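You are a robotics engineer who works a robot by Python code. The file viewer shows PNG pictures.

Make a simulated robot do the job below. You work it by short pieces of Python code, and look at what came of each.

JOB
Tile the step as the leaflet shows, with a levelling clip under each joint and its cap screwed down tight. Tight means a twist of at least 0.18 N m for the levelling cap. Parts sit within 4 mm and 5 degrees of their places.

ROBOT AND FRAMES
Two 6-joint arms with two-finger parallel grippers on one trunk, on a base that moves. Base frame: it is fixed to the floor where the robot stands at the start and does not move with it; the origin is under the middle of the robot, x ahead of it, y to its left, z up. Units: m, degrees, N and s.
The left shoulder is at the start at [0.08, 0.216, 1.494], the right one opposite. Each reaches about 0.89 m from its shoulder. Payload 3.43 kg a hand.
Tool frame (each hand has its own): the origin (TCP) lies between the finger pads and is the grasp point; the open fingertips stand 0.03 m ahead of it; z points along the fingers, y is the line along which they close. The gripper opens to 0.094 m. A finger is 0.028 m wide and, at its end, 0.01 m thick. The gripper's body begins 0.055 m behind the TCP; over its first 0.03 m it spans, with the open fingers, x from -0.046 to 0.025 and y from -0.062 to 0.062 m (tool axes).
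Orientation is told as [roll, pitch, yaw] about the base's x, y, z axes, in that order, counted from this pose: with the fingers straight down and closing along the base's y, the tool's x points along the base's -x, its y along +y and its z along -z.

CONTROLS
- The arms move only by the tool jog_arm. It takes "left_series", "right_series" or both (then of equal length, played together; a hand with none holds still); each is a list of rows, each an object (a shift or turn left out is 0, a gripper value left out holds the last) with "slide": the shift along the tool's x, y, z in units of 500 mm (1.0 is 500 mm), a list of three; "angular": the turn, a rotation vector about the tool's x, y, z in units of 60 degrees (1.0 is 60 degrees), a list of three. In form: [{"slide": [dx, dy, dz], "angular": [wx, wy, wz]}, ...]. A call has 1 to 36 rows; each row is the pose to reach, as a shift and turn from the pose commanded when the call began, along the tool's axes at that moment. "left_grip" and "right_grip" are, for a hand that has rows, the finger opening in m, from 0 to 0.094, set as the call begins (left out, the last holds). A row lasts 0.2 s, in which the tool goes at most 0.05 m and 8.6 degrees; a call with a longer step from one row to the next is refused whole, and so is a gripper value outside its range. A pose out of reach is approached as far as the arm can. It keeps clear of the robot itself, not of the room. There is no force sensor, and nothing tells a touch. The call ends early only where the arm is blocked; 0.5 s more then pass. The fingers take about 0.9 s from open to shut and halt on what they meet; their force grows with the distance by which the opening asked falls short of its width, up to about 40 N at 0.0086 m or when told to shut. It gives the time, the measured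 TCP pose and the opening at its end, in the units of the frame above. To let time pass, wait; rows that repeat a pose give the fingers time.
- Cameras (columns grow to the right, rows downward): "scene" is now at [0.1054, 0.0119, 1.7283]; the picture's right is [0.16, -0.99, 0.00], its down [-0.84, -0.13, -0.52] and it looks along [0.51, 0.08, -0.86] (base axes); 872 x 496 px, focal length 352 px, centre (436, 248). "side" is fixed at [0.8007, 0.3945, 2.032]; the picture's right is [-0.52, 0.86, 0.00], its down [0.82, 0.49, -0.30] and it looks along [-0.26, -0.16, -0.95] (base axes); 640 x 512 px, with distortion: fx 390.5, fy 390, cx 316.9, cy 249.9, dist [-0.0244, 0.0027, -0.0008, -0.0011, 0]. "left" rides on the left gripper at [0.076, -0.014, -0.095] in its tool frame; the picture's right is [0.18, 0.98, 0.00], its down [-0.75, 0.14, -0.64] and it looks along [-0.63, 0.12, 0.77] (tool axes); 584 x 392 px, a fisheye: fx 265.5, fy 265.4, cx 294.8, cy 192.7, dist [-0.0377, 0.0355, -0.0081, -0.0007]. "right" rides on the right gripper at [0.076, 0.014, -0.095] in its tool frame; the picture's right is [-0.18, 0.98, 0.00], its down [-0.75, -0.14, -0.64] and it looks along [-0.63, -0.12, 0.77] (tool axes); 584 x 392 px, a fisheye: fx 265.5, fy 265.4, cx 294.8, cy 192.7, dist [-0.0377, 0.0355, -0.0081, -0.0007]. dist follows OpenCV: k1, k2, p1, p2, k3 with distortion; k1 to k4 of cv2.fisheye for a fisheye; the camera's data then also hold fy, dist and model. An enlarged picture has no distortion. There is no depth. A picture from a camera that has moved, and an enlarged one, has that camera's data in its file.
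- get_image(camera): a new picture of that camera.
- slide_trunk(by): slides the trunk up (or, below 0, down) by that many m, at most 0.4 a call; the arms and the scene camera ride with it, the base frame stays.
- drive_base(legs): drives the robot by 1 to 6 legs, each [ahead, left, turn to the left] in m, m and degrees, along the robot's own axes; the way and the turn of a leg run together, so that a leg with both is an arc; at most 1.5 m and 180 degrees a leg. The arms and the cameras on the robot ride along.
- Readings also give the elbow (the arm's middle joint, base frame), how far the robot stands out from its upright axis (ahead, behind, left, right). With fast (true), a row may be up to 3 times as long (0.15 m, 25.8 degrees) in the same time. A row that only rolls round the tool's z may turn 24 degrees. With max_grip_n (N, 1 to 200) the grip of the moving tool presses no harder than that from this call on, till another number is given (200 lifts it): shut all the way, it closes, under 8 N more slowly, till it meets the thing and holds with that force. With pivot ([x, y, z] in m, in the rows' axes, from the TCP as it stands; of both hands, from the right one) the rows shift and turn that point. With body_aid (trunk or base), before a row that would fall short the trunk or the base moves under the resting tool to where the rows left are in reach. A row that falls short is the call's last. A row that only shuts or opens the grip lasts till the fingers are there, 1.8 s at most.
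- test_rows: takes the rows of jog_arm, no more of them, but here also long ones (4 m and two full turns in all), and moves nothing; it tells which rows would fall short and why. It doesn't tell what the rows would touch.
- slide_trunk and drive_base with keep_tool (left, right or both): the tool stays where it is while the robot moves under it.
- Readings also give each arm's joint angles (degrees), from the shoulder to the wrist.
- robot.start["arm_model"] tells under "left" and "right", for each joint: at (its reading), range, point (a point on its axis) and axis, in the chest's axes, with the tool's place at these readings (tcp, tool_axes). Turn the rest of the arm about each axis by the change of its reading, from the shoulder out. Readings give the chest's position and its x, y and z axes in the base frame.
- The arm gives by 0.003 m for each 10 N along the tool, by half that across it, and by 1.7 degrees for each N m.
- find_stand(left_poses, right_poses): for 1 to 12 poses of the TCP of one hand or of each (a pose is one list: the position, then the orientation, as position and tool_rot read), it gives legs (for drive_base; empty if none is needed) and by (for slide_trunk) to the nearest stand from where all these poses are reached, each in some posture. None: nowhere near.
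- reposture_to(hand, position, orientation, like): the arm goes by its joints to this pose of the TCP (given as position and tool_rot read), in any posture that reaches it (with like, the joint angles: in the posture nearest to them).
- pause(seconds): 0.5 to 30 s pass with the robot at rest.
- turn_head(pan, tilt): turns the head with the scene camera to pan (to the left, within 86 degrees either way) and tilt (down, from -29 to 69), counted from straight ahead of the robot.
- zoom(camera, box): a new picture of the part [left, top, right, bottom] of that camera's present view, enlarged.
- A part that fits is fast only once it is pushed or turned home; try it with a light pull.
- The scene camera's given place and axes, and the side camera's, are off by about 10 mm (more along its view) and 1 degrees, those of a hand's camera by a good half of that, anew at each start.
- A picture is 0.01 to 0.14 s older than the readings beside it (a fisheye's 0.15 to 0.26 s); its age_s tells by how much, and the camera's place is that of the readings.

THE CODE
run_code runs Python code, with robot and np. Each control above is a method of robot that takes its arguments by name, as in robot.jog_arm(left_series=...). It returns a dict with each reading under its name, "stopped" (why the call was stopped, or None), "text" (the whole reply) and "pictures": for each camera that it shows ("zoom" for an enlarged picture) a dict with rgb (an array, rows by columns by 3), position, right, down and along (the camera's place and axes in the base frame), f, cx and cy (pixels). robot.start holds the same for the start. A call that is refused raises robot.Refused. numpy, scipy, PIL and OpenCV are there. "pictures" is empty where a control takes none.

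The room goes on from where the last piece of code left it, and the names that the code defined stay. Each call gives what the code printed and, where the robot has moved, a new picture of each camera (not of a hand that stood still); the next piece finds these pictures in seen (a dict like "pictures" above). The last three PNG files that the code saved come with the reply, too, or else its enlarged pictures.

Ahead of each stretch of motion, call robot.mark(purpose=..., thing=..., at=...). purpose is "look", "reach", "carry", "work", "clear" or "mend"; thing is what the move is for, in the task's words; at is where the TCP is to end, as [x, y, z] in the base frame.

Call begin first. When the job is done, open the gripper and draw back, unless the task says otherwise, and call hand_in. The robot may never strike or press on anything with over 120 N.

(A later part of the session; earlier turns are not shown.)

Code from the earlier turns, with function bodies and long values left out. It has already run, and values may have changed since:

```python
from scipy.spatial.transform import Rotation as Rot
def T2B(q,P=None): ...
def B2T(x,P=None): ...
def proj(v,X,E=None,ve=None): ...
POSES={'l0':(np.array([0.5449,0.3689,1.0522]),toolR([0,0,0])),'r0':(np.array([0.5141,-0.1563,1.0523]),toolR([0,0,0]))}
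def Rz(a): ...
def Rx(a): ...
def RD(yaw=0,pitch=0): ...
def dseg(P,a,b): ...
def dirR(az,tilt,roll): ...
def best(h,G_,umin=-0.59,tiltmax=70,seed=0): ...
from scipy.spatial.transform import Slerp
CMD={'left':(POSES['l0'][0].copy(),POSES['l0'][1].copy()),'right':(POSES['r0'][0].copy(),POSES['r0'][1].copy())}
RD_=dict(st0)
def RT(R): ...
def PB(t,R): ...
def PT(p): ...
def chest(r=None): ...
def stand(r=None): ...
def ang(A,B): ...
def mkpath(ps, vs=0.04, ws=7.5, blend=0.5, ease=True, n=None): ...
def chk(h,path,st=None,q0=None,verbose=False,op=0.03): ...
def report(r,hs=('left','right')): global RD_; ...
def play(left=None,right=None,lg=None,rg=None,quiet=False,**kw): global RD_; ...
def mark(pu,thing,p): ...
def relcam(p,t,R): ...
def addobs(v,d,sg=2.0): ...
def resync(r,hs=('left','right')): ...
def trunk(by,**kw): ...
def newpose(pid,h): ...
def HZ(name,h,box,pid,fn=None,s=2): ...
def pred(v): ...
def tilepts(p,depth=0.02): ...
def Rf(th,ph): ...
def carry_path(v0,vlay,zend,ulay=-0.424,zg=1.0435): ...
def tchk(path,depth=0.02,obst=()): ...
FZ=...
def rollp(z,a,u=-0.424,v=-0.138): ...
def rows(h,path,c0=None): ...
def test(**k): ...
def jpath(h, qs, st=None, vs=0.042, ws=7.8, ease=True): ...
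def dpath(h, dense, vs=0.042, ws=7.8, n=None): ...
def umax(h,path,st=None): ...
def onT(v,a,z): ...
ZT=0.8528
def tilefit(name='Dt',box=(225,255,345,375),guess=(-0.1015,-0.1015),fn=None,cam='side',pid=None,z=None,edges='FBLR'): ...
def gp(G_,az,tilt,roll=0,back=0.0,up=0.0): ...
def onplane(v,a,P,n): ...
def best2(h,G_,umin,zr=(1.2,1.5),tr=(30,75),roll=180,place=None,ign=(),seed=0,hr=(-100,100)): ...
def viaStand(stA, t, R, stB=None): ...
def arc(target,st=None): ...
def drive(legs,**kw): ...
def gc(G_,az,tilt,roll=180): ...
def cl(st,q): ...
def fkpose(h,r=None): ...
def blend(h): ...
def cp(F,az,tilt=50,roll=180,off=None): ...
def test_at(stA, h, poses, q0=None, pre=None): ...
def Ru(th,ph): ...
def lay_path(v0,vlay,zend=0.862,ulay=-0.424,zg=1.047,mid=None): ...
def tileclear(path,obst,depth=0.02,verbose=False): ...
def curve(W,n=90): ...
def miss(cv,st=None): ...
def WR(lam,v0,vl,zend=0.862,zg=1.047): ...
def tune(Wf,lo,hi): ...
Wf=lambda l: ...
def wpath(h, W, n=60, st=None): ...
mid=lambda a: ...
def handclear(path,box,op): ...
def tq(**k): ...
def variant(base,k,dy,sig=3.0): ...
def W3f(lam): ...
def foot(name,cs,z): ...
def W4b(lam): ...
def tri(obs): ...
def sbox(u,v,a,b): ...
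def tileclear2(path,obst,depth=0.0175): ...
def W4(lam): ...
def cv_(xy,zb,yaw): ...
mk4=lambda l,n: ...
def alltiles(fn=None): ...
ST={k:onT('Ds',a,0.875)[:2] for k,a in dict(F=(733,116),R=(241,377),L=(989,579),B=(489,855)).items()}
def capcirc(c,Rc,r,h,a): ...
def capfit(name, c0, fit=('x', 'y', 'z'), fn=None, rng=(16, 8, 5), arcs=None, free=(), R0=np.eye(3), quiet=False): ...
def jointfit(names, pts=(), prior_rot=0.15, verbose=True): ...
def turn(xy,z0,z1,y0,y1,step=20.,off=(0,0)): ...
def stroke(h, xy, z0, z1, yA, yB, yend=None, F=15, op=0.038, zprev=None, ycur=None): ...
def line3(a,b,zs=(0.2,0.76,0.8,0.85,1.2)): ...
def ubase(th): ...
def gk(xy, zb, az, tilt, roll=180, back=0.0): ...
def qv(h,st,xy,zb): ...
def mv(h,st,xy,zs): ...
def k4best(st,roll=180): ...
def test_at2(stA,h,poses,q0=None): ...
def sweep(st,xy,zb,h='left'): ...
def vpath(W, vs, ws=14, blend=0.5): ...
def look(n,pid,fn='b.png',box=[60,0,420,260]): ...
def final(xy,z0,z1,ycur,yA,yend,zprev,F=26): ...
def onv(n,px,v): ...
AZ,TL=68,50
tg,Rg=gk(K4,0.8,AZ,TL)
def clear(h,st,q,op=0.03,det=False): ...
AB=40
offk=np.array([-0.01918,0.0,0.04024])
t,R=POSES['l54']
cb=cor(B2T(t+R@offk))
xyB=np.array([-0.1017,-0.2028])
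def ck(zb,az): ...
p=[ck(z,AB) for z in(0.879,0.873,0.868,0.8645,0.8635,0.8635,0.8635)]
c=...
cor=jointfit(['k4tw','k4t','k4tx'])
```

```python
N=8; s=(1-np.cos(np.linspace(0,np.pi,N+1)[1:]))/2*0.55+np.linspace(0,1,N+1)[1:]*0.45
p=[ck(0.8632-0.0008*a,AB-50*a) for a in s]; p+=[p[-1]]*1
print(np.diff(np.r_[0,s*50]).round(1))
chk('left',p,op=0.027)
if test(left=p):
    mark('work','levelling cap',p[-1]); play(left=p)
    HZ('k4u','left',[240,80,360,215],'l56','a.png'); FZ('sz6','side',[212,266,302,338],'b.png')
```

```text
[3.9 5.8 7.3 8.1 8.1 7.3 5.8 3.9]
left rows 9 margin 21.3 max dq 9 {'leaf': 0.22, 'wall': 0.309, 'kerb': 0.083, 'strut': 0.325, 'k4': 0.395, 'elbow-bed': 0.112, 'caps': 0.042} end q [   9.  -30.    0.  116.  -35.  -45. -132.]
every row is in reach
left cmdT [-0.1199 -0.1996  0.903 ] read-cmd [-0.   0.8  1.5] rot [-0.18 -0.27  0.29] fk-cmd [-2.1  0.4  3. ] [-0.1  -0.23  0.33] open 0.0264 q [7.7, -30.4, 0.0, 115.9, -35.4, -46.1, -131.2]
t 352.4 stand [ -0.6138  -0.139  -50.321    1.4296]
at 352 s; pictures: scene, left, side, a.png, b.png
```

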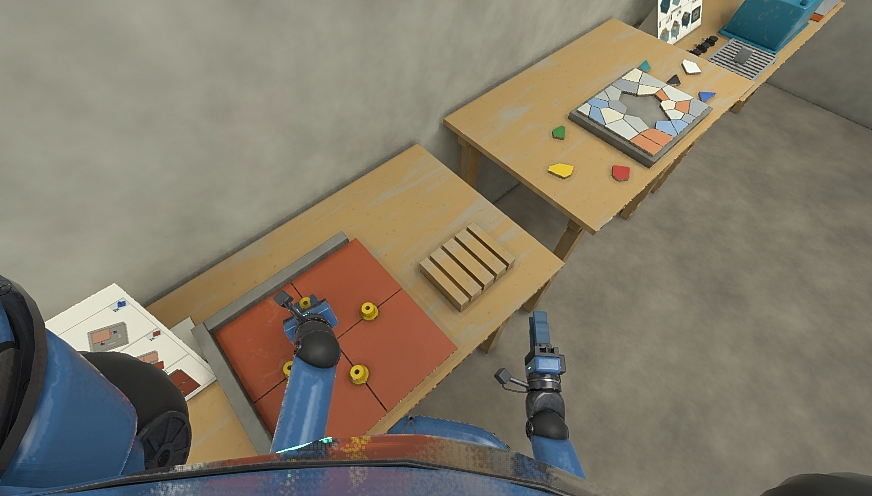

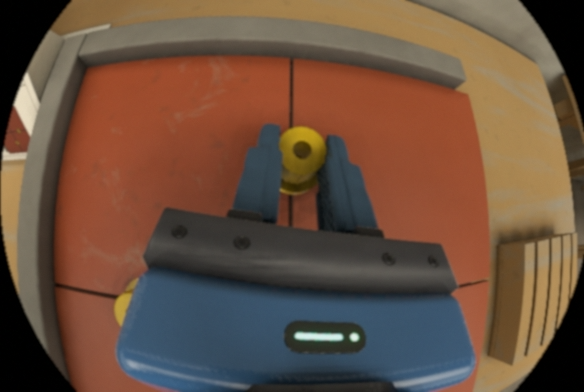

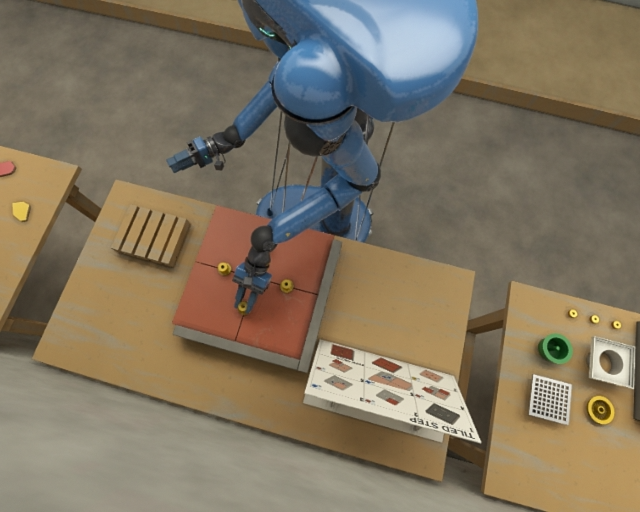

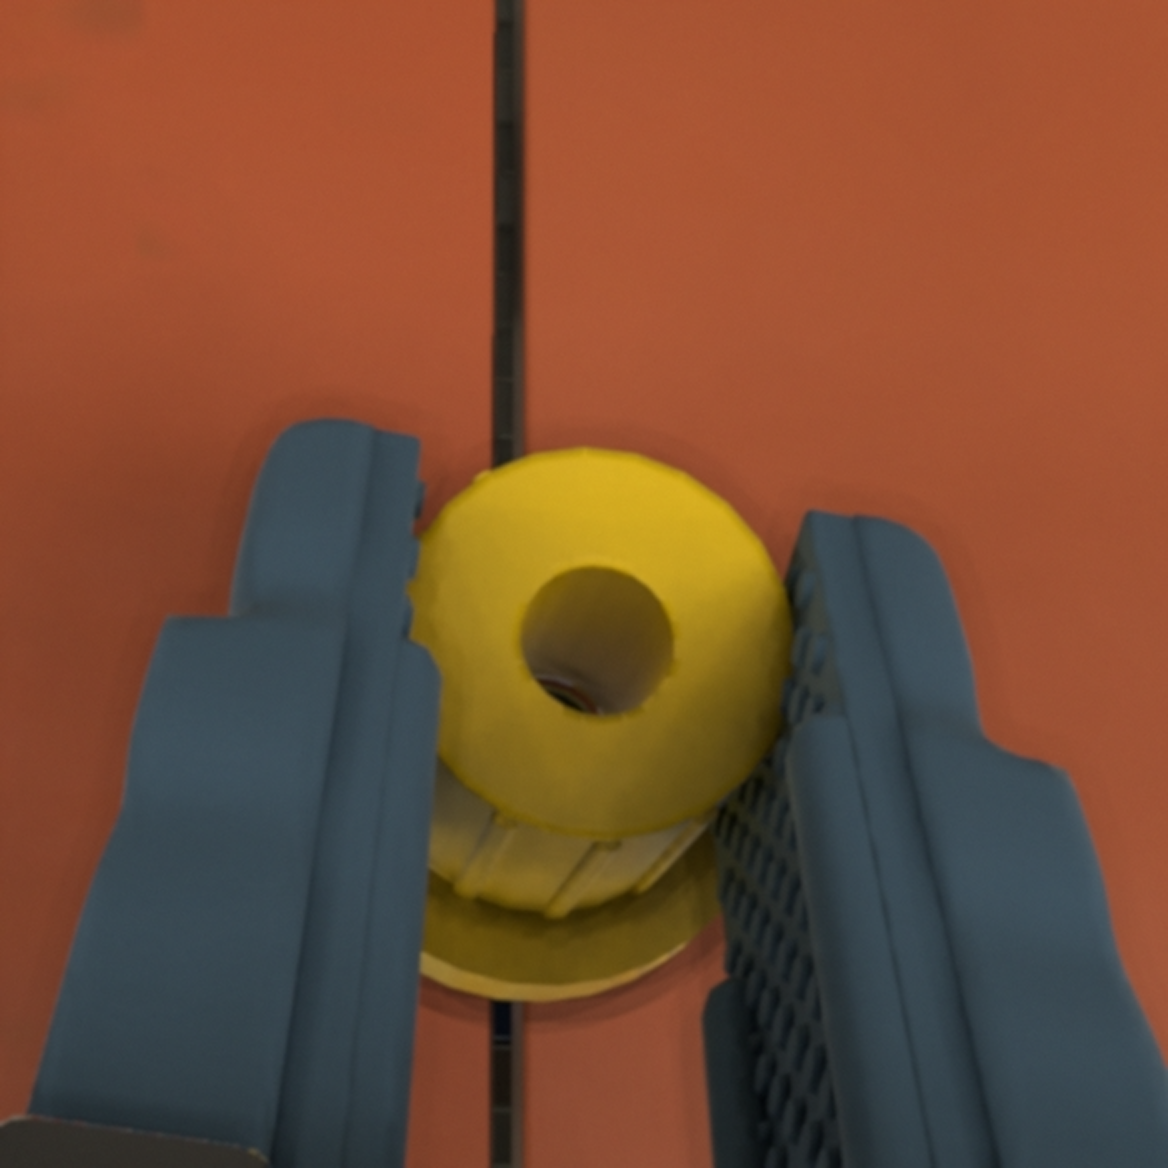

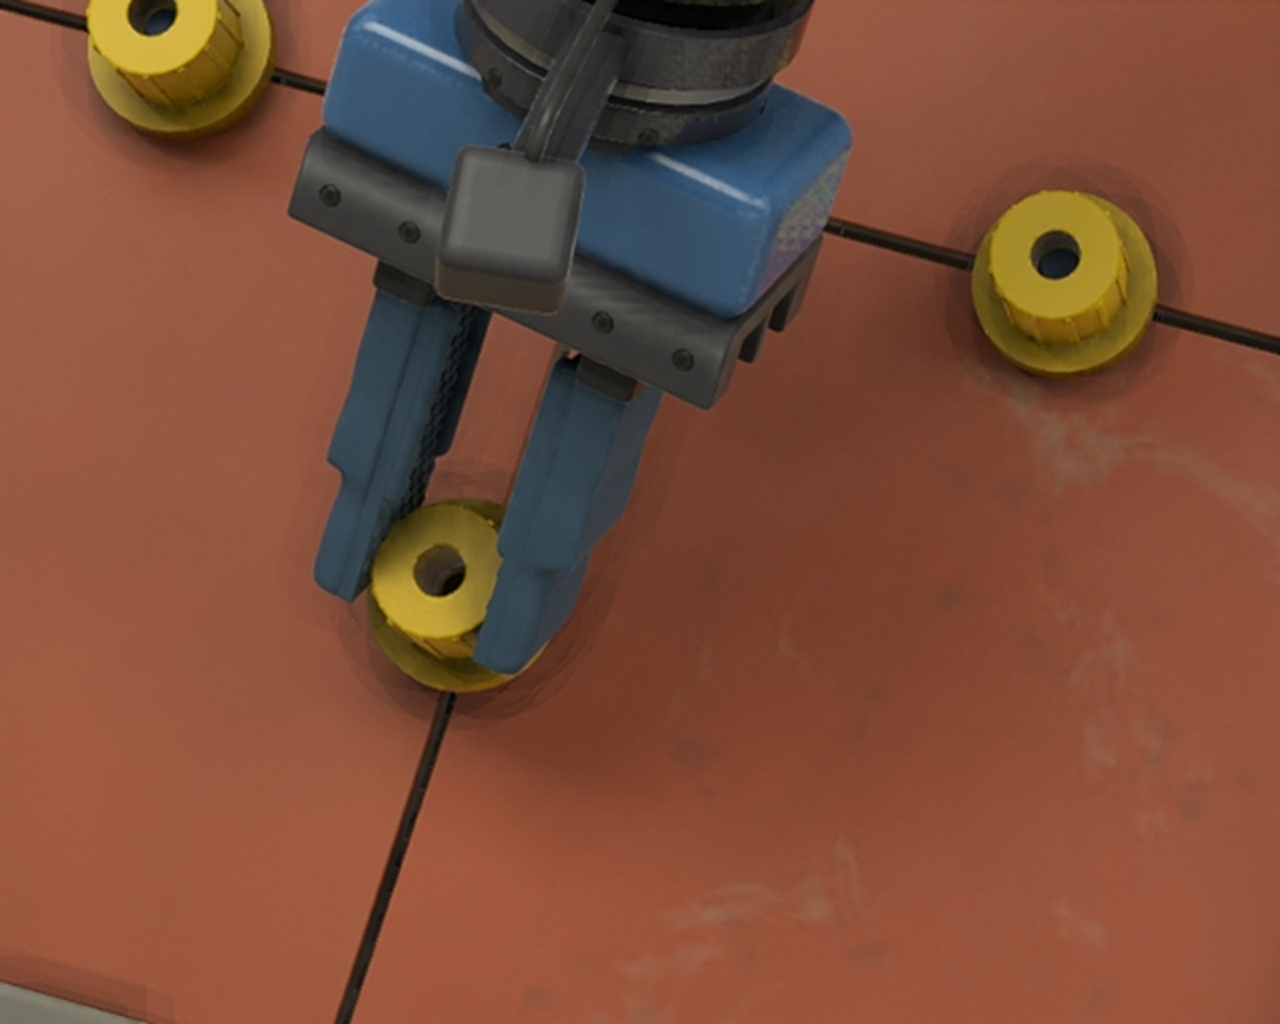

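```python
st=stand(); q=qv('left',st,xyB,0.8635); yA=st[2]+q[0]+168; yB=yA-337; print(q.round(1),yA,yB)
xyV=np.array([-0.1015,-0.2030])
def up(a,az):   # a: 0 slanted .. 1 upright
    tl=TL*(1-a); R=dirR(az,tl,180)
    tip=np.array([xyV[0],xyV[1],0.8645+0.013+(0.0212-0.013-0.002)*(1-a)])+0.0045*(1-a)*np.array([np.cos(np.radians(az)),np.sin(np.radians(az)),0])
    return PB(tip-R[:,2]*0.03,R)
print(PT(up(0,-10))[0],PT(CMD['left'])[0],PT(up(1,20))[0], np.abs(PT(up(1,20))[1]-RD(200)).max())
As=[0.07,0.2,0.34,0.48,0.62,0.76,0.89,1.0]; Az=[-9,-6,-2,2,6,10,15,21]
p1=[up(a,az) for a,az in zip(As,Az)]
ycur=Az[-1]+180-360
print('steps',[round(ang(a[1],b[1]),1) for a,b in zip([CMD['left']]+p1,p1)])
p2=turn(xyV,0.8645,0.8645,ycur,yA,step=23.5)
chk('left',p1+p2,op=0.042); print(len(p1+p2))
print(tq(left=p1+p2))
print(tq(left=p1+p2[1::2]+[p2[-1]]+turn(xyV,0.8645,0.8610,yA,yB,step=30)))
```

```text
[  24.9   -4.2    0.   109.1    0.  -104.9  -24.9] 142.6122015070402 -194.3877984929598
[-0.1197 -0.1998  0.903 ] [-0.1199 -0.1996  0.903 ] [-0.1015 -0.203   0.9075] 2.220446049250313e-16
steps [np.float64(3.6), np.float64(7.2), np.float64(8.1), np.float64(8.1), np.float64(8.1), np.float64(8.1), np.float64(8.2), np.float64(8.1)]
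left rows 22 margin 4.0 max dq 23 {'leaf': 0.163, 'wall': 0.23, 'kerb': 0.07, 'strut': 0.244, 'k4': 0.355, 'elbow-bed': 0.126, 'caps': 0.06} end q [  25.   -4.    0.  109.    0. -105.  168.]
22
every row is in reach
every row is in reach
at 352 s; pictures: scene, side
```

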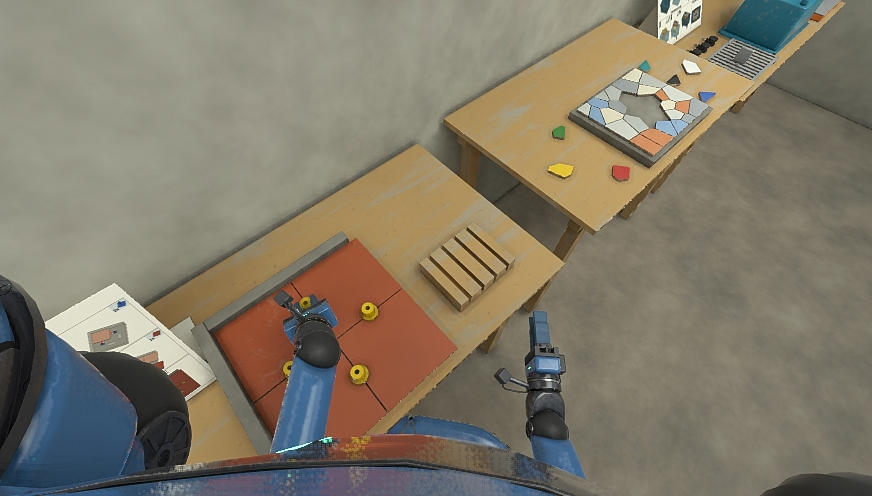

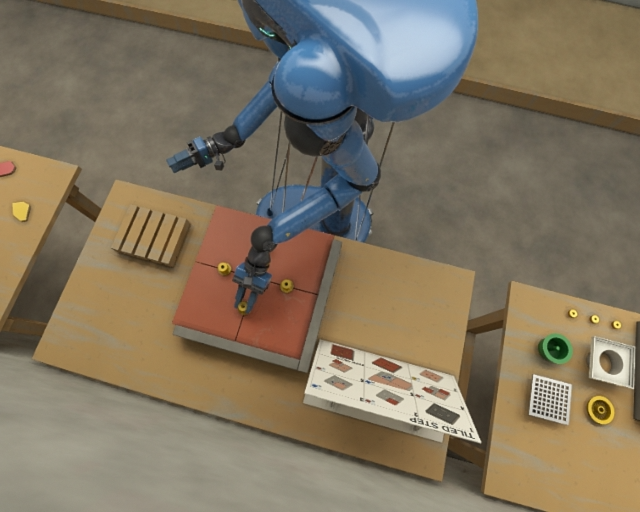

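```python
p=p1+p2
mark('reach','levelling cap',p[-1]); play(left=[CMD['left']],lg=0.044,quiet=True); print(RD_['left_opening'])
if RD_['left_opening']>0.04:
    play(left=p+[p[-1]])
    HZ('k4v','left',[235,70,365,215],'l57','a.png')
    c,P=capfit('k4v',onT('k4v',(570,780),0.9)-[0,0,0.034],fn='a.png',rng=(40,12,5))
```

```text
0.0443
left cmdT [-0.1015 -0.203   0.9075] read-cmd [1.4 0.3 0.5] rot [-0.06 -0.08  0.23] fk-cmd [-0.1  1.7  0.4] [-0.08  0.05  0.24] open 0.0443 q [25.0, -4.5, 0.0, 109.7, 0.1, -105.2, 168.2]
t 357.7 stand [ -0.6117  -0.1385 -50.321    1.4292]
k4v {'x': -0.0972, 'y': -0.2052, 'z': 0.8691} median res 1.98
  in tool frame [ 3.77  0.31 38.9 ]
at 358 s; pictures: scene, left, side, a.png
```

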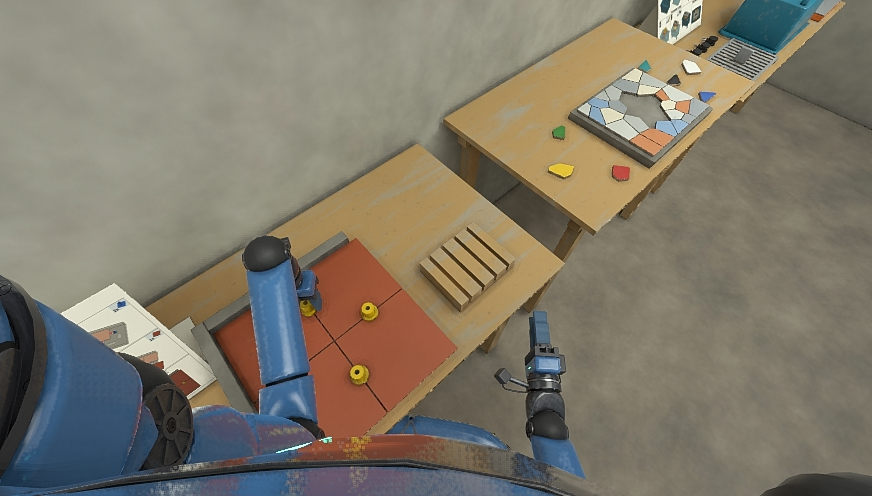

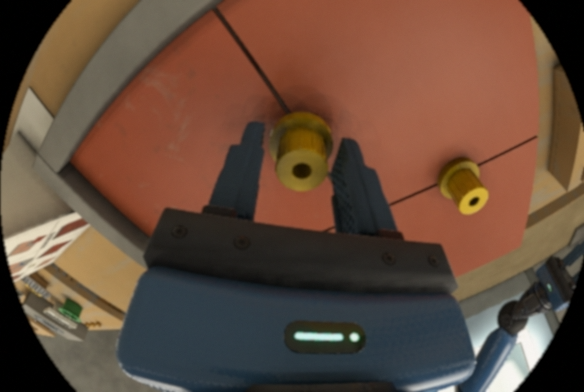

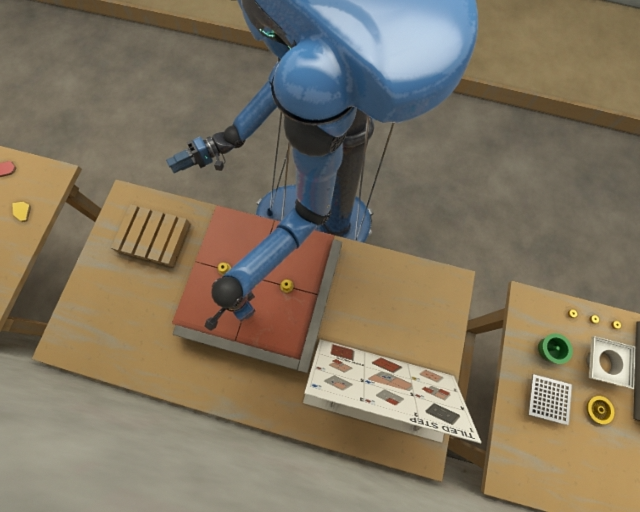

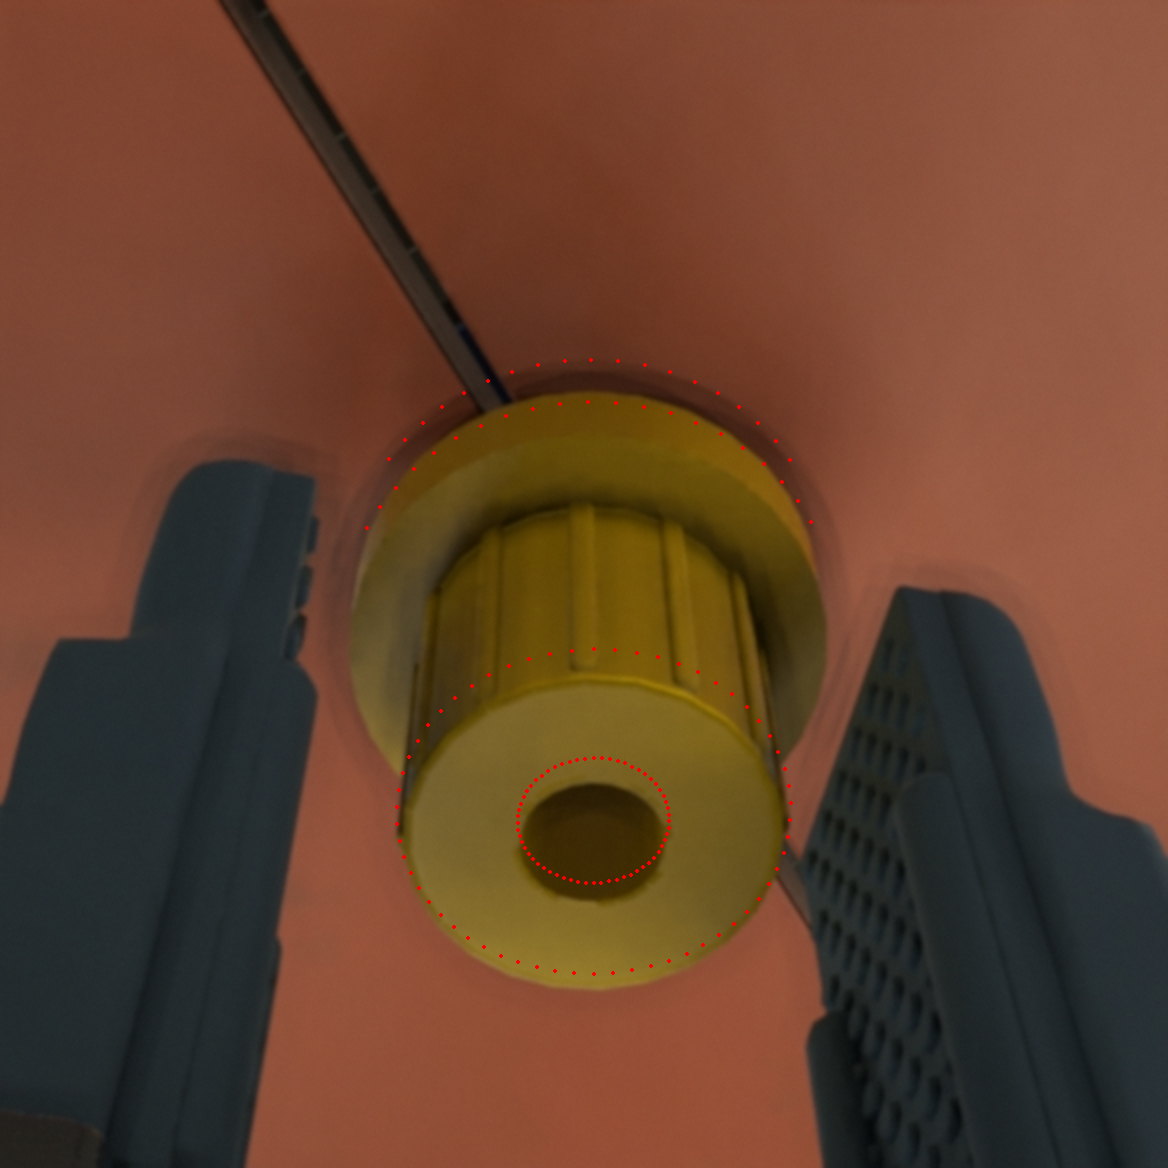

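```python
c,P=capfit('k4v',onT('k4v',(593,842),0.9)-[0,0,0.034],fn='a.png',rng=(14,8,5))
c,P=capfit('k4v',c,fit=('x','y','z','a','b'),fn='a.png',rng=(8,5))
```

```text
k4v {'x': -0.1006, 'y': -0.2036, 'z': 0.8665} median res 1.07
  in tool frame [ 0.13  1.02 41.49]
k4v {'x': -0.1006, 'y': -0.2035, 'z': 0.866, 'a': -0.1486, 'b': -0.6052} median res 0.56
  in tool frame [ 0.07  0.97 41.97]
at 358 s; pictures: a.png
```

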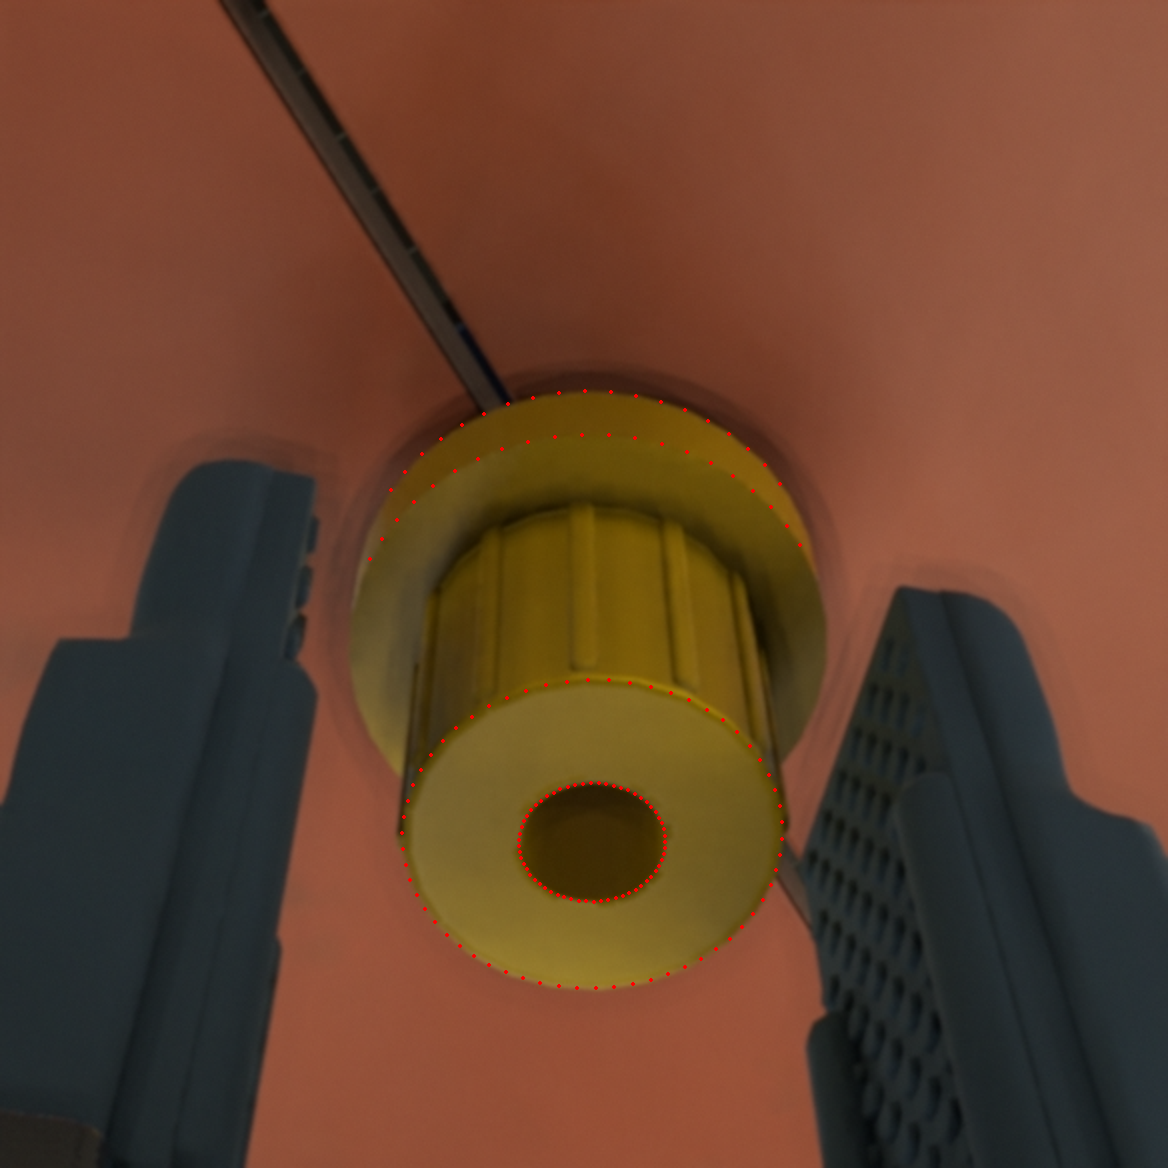

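```python
xyV=np.array([-0.1019,-0.2036])
p=[cv_(xyV,0.8645,yA)]
mark('work','levelling cap',cv_(xyV,0.8608,yB))
play(left=p,quiet=True) if False else None
fw=[CMD['left']]+[cv_(xyV,0.8643,yA-7)]+turn(xyV,0.8642,0.8606,yA-7,yB,step=23)
print([round(ang(a[1],b[1]),1) for a,b in zip(fw,fw[1:])])
play(left=fw,lg=0.0,max_grip_n=22)
```

```text
[np.float64(7.0), np.float64(11.2), np.float64(22.0), np.float64(22.0), np.float64(22.0), np.float64(22.0), np.float64(22.0), np.float64(22.0), np.float64(22.0), np.float64(22.0), np.float64(22.0), np.float64(22.0), np.float64(22.0), np.float64(22.0), np.float64(22.0), np.float64(22.0), np.float64(11.2)]
left cmdT [-0.1019 -0.2036  0.9036] read-cmd [-1.   0.6  0.4] rot [ 0.07 -0.12  0.13] fk-cmd [-0.3  1.8  0.5] [ 0.14 -0.18  0.12] open 0.0268 q [24.7, -4.7, 0.0, 109.2, -0.2, -104.4, -168.7]
t 362.5 stand [ -0.6118  -0.1386 -50.321    1.4292]
at 363 s; pictures: scene, left, side
```

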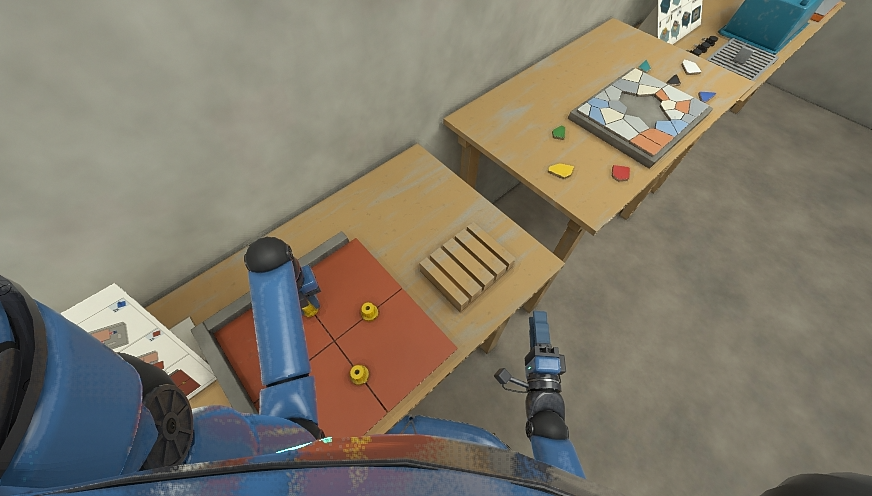

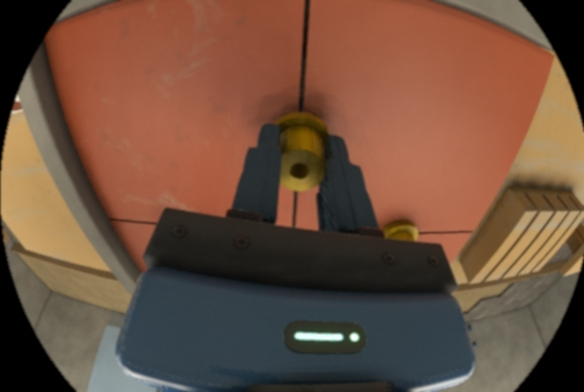

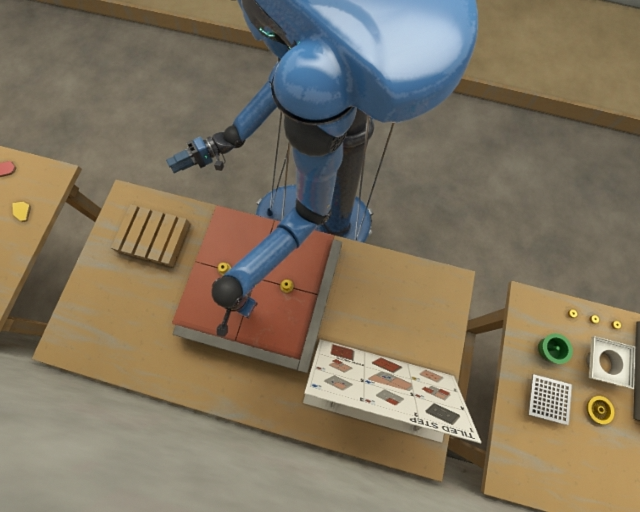

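```python
HZ('k4w','left',[245,80,355,205],'l58','a.png')
c,P=capfit('k4w',onT('k4w',(580,865),0.8963)-[0,0,0.034],fn='a.png',arcs=[('rk','H',-50,50),('rk','H',150,210),('rh','H',-180,180),('rf','hf',-45,45),('rf',None,-45,45)],rng=(20,10,5))
t,R=POSES['l58']; dz=(R.T@(T2B(c)-t))[2]
if 0.0402<dz<0.0435:
    z=0.8617; zp=0.8606; tot=387
    for wb in (305,315,315):
        dzs=wb/360*0.0035
        r=stroke('left',xyV,z,z-dzs-0.0001,yB+wb,yB,F=24,zprev=zp); tot+=wb
        zp=z-dzs-0.0001; z-=dzs
        if r.get('stopped') or not 0.024<r['left_opening']<0.028 or PT(CMD['left'])[0][2]+0.0025<B2T(np.array(r['left_position']))[2]-0.001: break
    print(tot,zp)
```

```text
k4w {'x': -0.1029, 'y': -0.2028, 'z': 0.8626} median res 1.61
  in tool frame [-0.06 -0.09 41.42]
left cmdT [-0.1019 -0.2036  0.9016] read-cmd [0.  0.6 0.7] rot [-0.34 -0.12  0.13] fk-cmd [-0.6  2.   0.2] [-0.39 -0.15  0.19] open 0.0266 q [25.0, -4.9, 0.0, 109.0, 0.3, -103.8, -168.8]
t 370.8 stand [ -0.6118  -0.1385 -50.321    1.4292]
left cmdT [-0.1019 -0.2036  0.8986] read-cmd [-1.4  1.1  1.4] rot [0.12 0.07 0.33] fk-cmd [-1.5  2.2  0.4] [0.14 0.06 0.2 ] open 0.0269 q [24.7, -4.9, 0.0, 108.5, -0.1, -103.7, -168.6]
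t 379.2 stand [ -0.6114  -0.1385 -50.3131   1.4292]
left cmdT [-0.1019 -0.2036  0.8955] read-cmd [ 0.1  0.7 -0.7] rot [ 0.    0.   -0.07] fk-cmd [-0.8  1.7 -0.4] [-0.08  0.05 -0.15] open 0.0263 q [24.8, -4.9, 0.0, 107.8, 0.1, -102.9, -169.0]
t 387.3 stand [ -0.6116  -0.1386 -50.3131   1.4292]
1322 0.8525097222222223
at 387 s; pictures: scene, left, side, a.png
```

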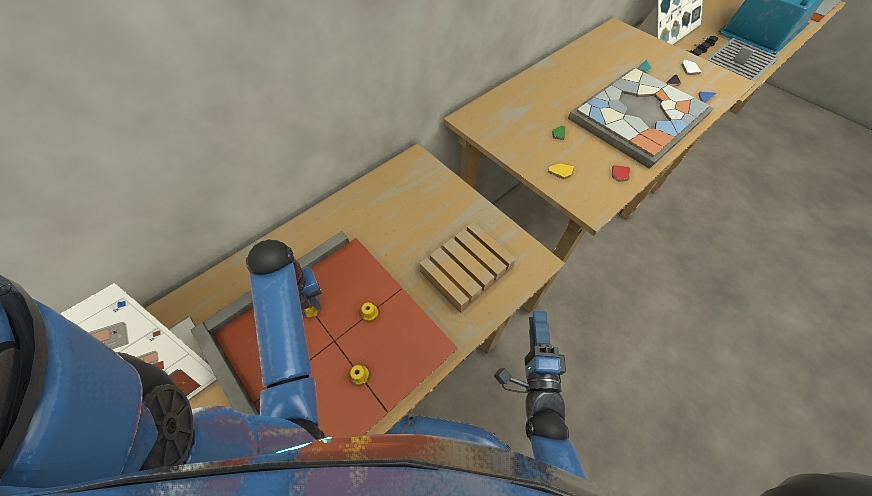

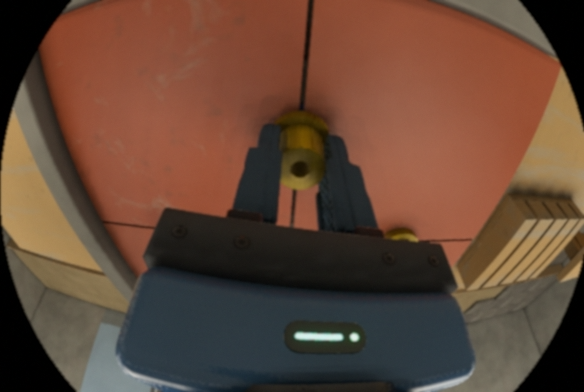

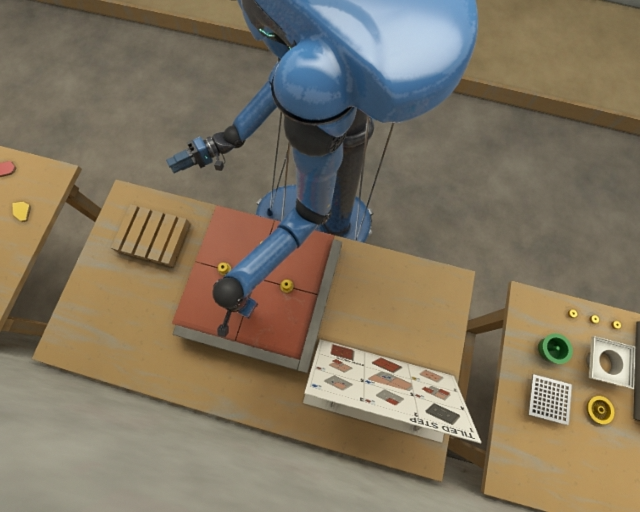

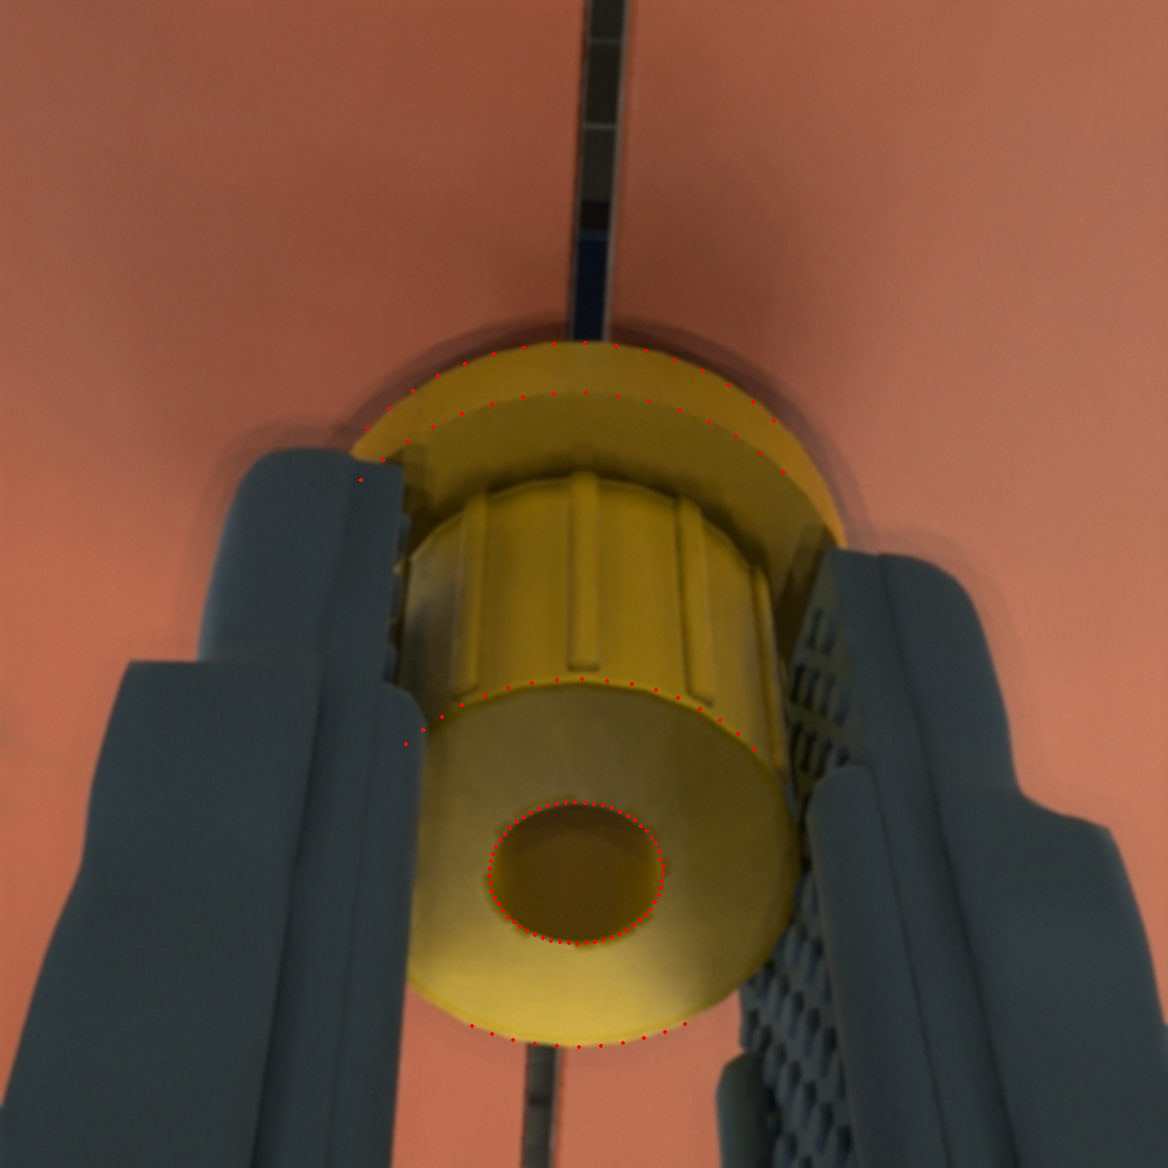

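```python
r=final(xyV,0.8531,0.852,yB,yB+213,yB+213-155,zp)
```

```text
left cmdT [-0.1019 -0.2036  0.895 ] read-cmd [-0.1  0.9  0.9] rot [0.07 0.07 0.63] fk-cmd [-0.1  0.9  2.2] [0.04 0.08 0.57] open 0.0251 q [24.8, -4.8, 0.0, 107.8, 0.0, -103.1, -110.3]
t 393.9 stand [ -0.6113  -0.1395 -50.321    1.4306]
at 394 s; pictures: scene, left, side
```

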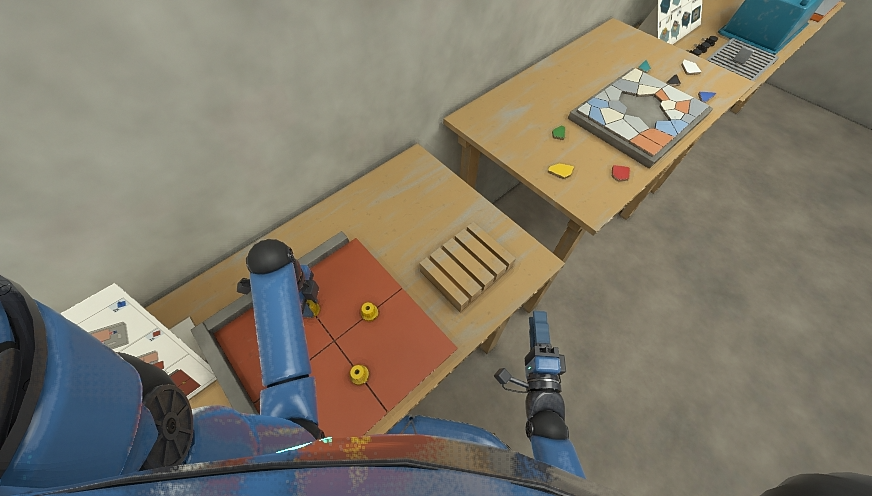

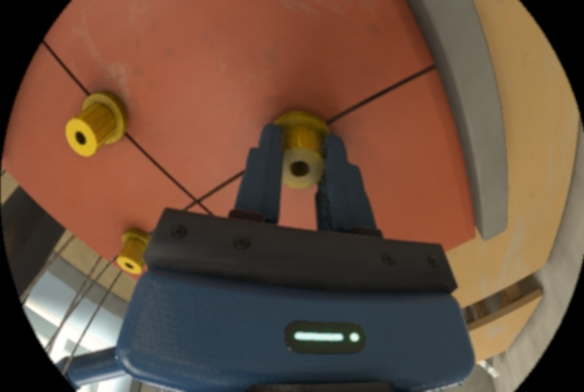

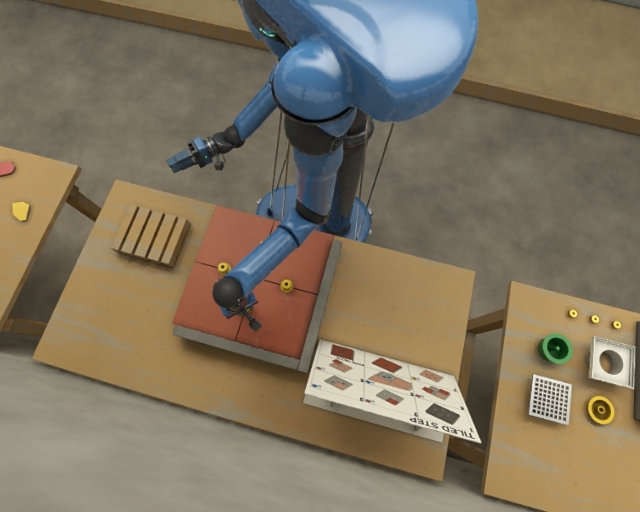

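```python
ye=yB+213-155-8
e=cv_(xyV,0.852,ye); mark('work','levelling cap',e)
r=play(left=[e,e,e])
```

```text
left cmdT [-0.1019 -0.2036  0.895 ] read-cmd [-0.1  0.9  0.9] rot [0.08 0.06 0.93] fk-cmd [0.4 0.6 2.7] [0.   0.   0.87] open 0.0251 q [24.8, -4.8, 0.0, 107.9, 0.0, -103.1, -118.0]
t 394.6 stand [ -0.611   -0.1397 -50.321    1.4306]
at 395 s; pictures: scene, left, side
```

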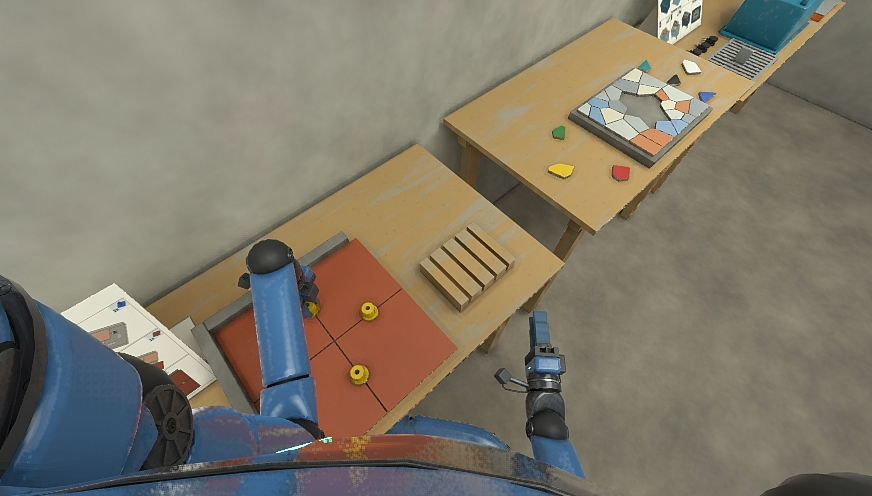

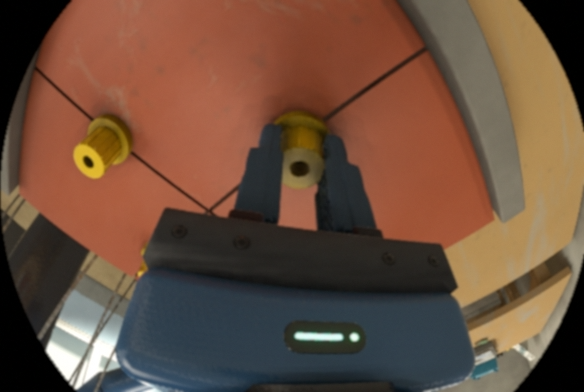

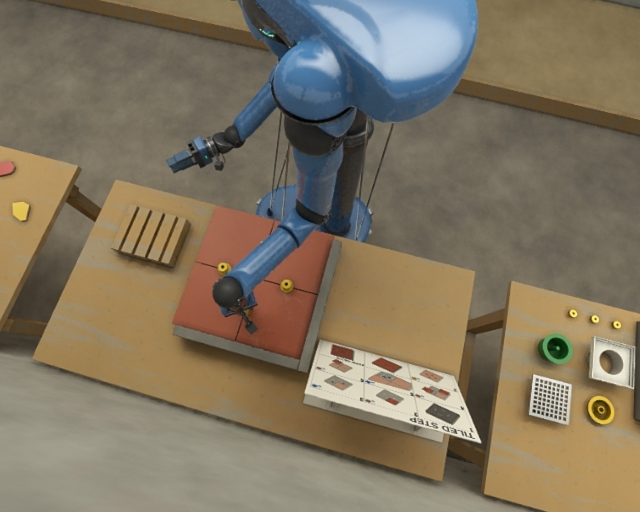

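```python
t0,R0=PT(CMD['left'])
Rend=Rz(-28)@R0
ax=np.array([-np.sin(np.radians(-55)),np.cos(np.radians(-55)),0])
Rend=Rot.from_rotvec(-ax*np.radians(14)).as_matrix()@Rend
ps=[CMD['left'],PB(t0+[0,0,0.04],R0),PB((-0.11,-0.33,0.975),Slerp([0,1],Rot.from_matrix([R0,Rend]))(0.6).as_matrix()),PB((-0.13,-0.50,1.0),Rend)]
p=mkpath(ps,[0.02,0.04,0.045],ws=7.8); p+=[p[-1]]
q=chk('left',p,op=0.05,verbose=True)
if q is not None and test(left=p):
    mark('clear','levelling cap',p[-1]); play(left=[CMD['left']],lg=0.05)
    if RD_['left_opening']>0.04: play(left=p)
```

```text
[-0.102 -0.204  0.902] [  25.   -5.    0.  109.    0. -104. -119.]
[-0.102 -0.204  0.919] [  25.   -4.    0.  111.    0. -107. -119.]
[-0.102 -0.213  0.937] [  23.   -4.    0.  114.    0. -110. -119.]
[-0.105 -0.247  0.949] [  18.   -2.    0.  114.    1. -109. -118.]
[-0.107 -0.284  0.96 ] [  13.    0.    0.  114.    1. -109. -118.]
[-0.109 -0.321  0.972] [   9.    3.    0.  113.    1. -108. -118.]
[-0.114 -0.361  0.98 ] [   4.    6.    0.  110.    1. -107. -117.]
[-0.119 -0.404  0.986] [  -1.   10.    0.  106.    0. -105. -115.]
[-0.124 -0.446  0.992] [  -5.   14.    0.  102.   -0. -103. -114.]
[-0.128 -0.486  0.998] [  -8.   18.    0.   97.   -1. -101. -114.]
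[-0.13 -0.5   1.  ] [  -9.   20.    0.   95.   -1. -100. -113.]
[-0.13 -0.5   1.  ] [  -9.   20.    0.   95.   -1. -100. -113.]
left rows 12 margin 5.5 max dq 5 {'leaf': 0.168, 'wall': 0.247, 'kerb': 0.072, 'strut': 0.251, 'k4': 0.352, 'elbow-bed': 0.126, 'caps': 0.083} end q [  -9.   20.    0.   95.   -1. -100. -113.]
every row is in reach
left cmdT [-0.1019 -0.2036  0.895 ] read-cmd [-0.   0.8  0.6] rot [ 0.08  0.06 -0.07] fk-cmd [0.2 0.8 2.1] [ 0.04  0.1  -0.13] open 0.0505 q [24.8, -4.8, 0.0, 107.8, 0.0, -103.1, -119.0]
t 395.4 stand [ -0.6108  -0.1396 -50.321    1.4306]
left cmdT [-0.13 -0.5   1.  ] read-cmd [-1.6  1.2  0.6] rot [ 0.1  -0.1  -0.06] fk-cmd [-1.7  2.1  1.4] [ 0.09 -0.03 -0.18] open 0.0505 q [-9.0, 19.3, 0.0, 95.4, -1.1, -100.8, -113.6]
t 398.2 stand [ -0.611   -0.1394 -50.321    1.4306]
at 398 s; pictures: scene, left, side
```

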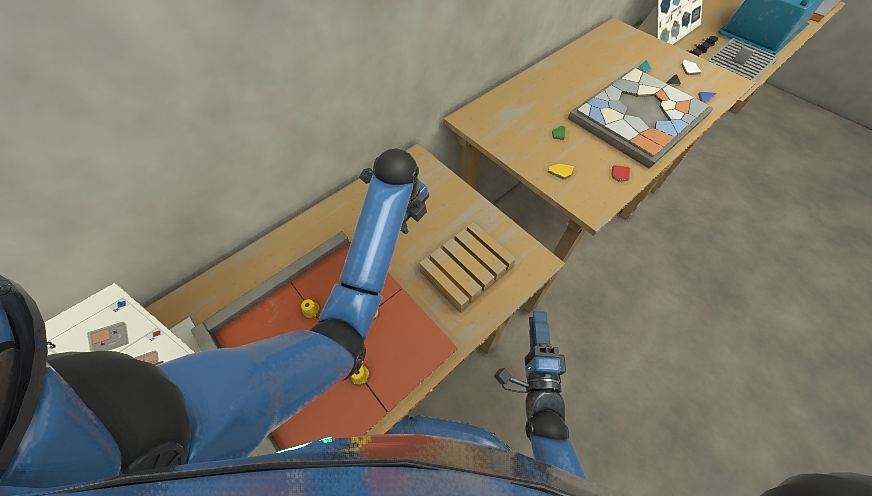

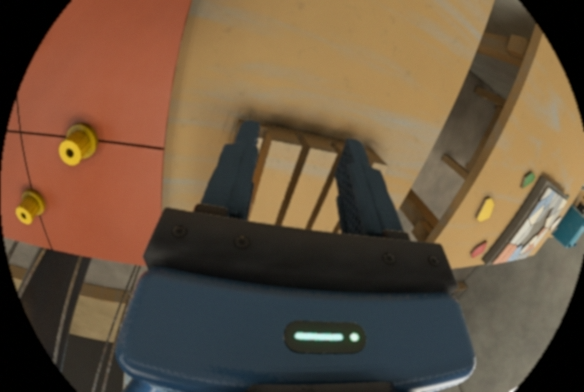

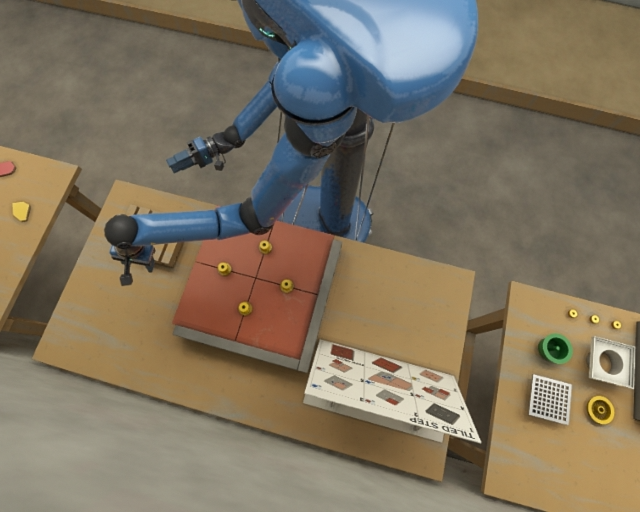

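```python
alltiles()
FZ('fin','side',[165,200,350,375],'a.png')
FZ('fin2','side',[208,232,306,324],'b.png')
FZ('fin3','side',[295,335,490,455],'c.png')
for k in 'FLRB':
    c,P=capfit('fin2',np.array([*ST[k],ZT]),fit=('x','y'),rng=(10,6,4),quiet=True); print(k,c.round(4))
print('R hand cam'); HZ('finR','left',[40,105,120,185],'l59')
try:
    c,P=capfit('finR',np.array([*ST['R'],ZT]),rng=(30,12,5))
except Exception as e: print(e)
```

```text
Dt4 {'B': (-0.2044, 0.05, 20), 'L': (-0.2045, -0.01, 14)} centre [None, None]
Dt2 {'F': (-0.201, 0.01, 20), 'B': (-0.0022, 0.06, 24), 'L': (-0.205, -0.01, 19), 'R': (-0.4055, -0.15, 5)} centre [-0.1016, -0.3053]
Dt3 {'F': (-0.4037, 0.03, 24), 'B': (-0.2045, 0.02, 18), 'L': (-0.0042, -0.83, 23), 'R': (-0.2009, -0.03, 20)} centre [-0.3041, -0.1026]
Dt1 {'F': (-0.2007, -0.02, 19), 'B': (-0.002, -0.04, 24), 'L': (-0.0045, 0.66, 24), 'R': (-0.2016, -0.06, 20)} centre [-0.1013, -0.1031]
F [-0.3043 -0.2026  0.8528]
L [-0.2028 -0.1011  0.8528]
R [-0.2027 -0.304   0.8528]
B [-0.1028 -0.2034  0.8528]
R hand cam
finR {'x': -0.2023, 'y': -0.3036, 'z': 0.8531} median res 0.96
  in tool frame [ -58.47 -229.04   94.87]
at 398 s; pictures: a.png, b.png, c.png
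```

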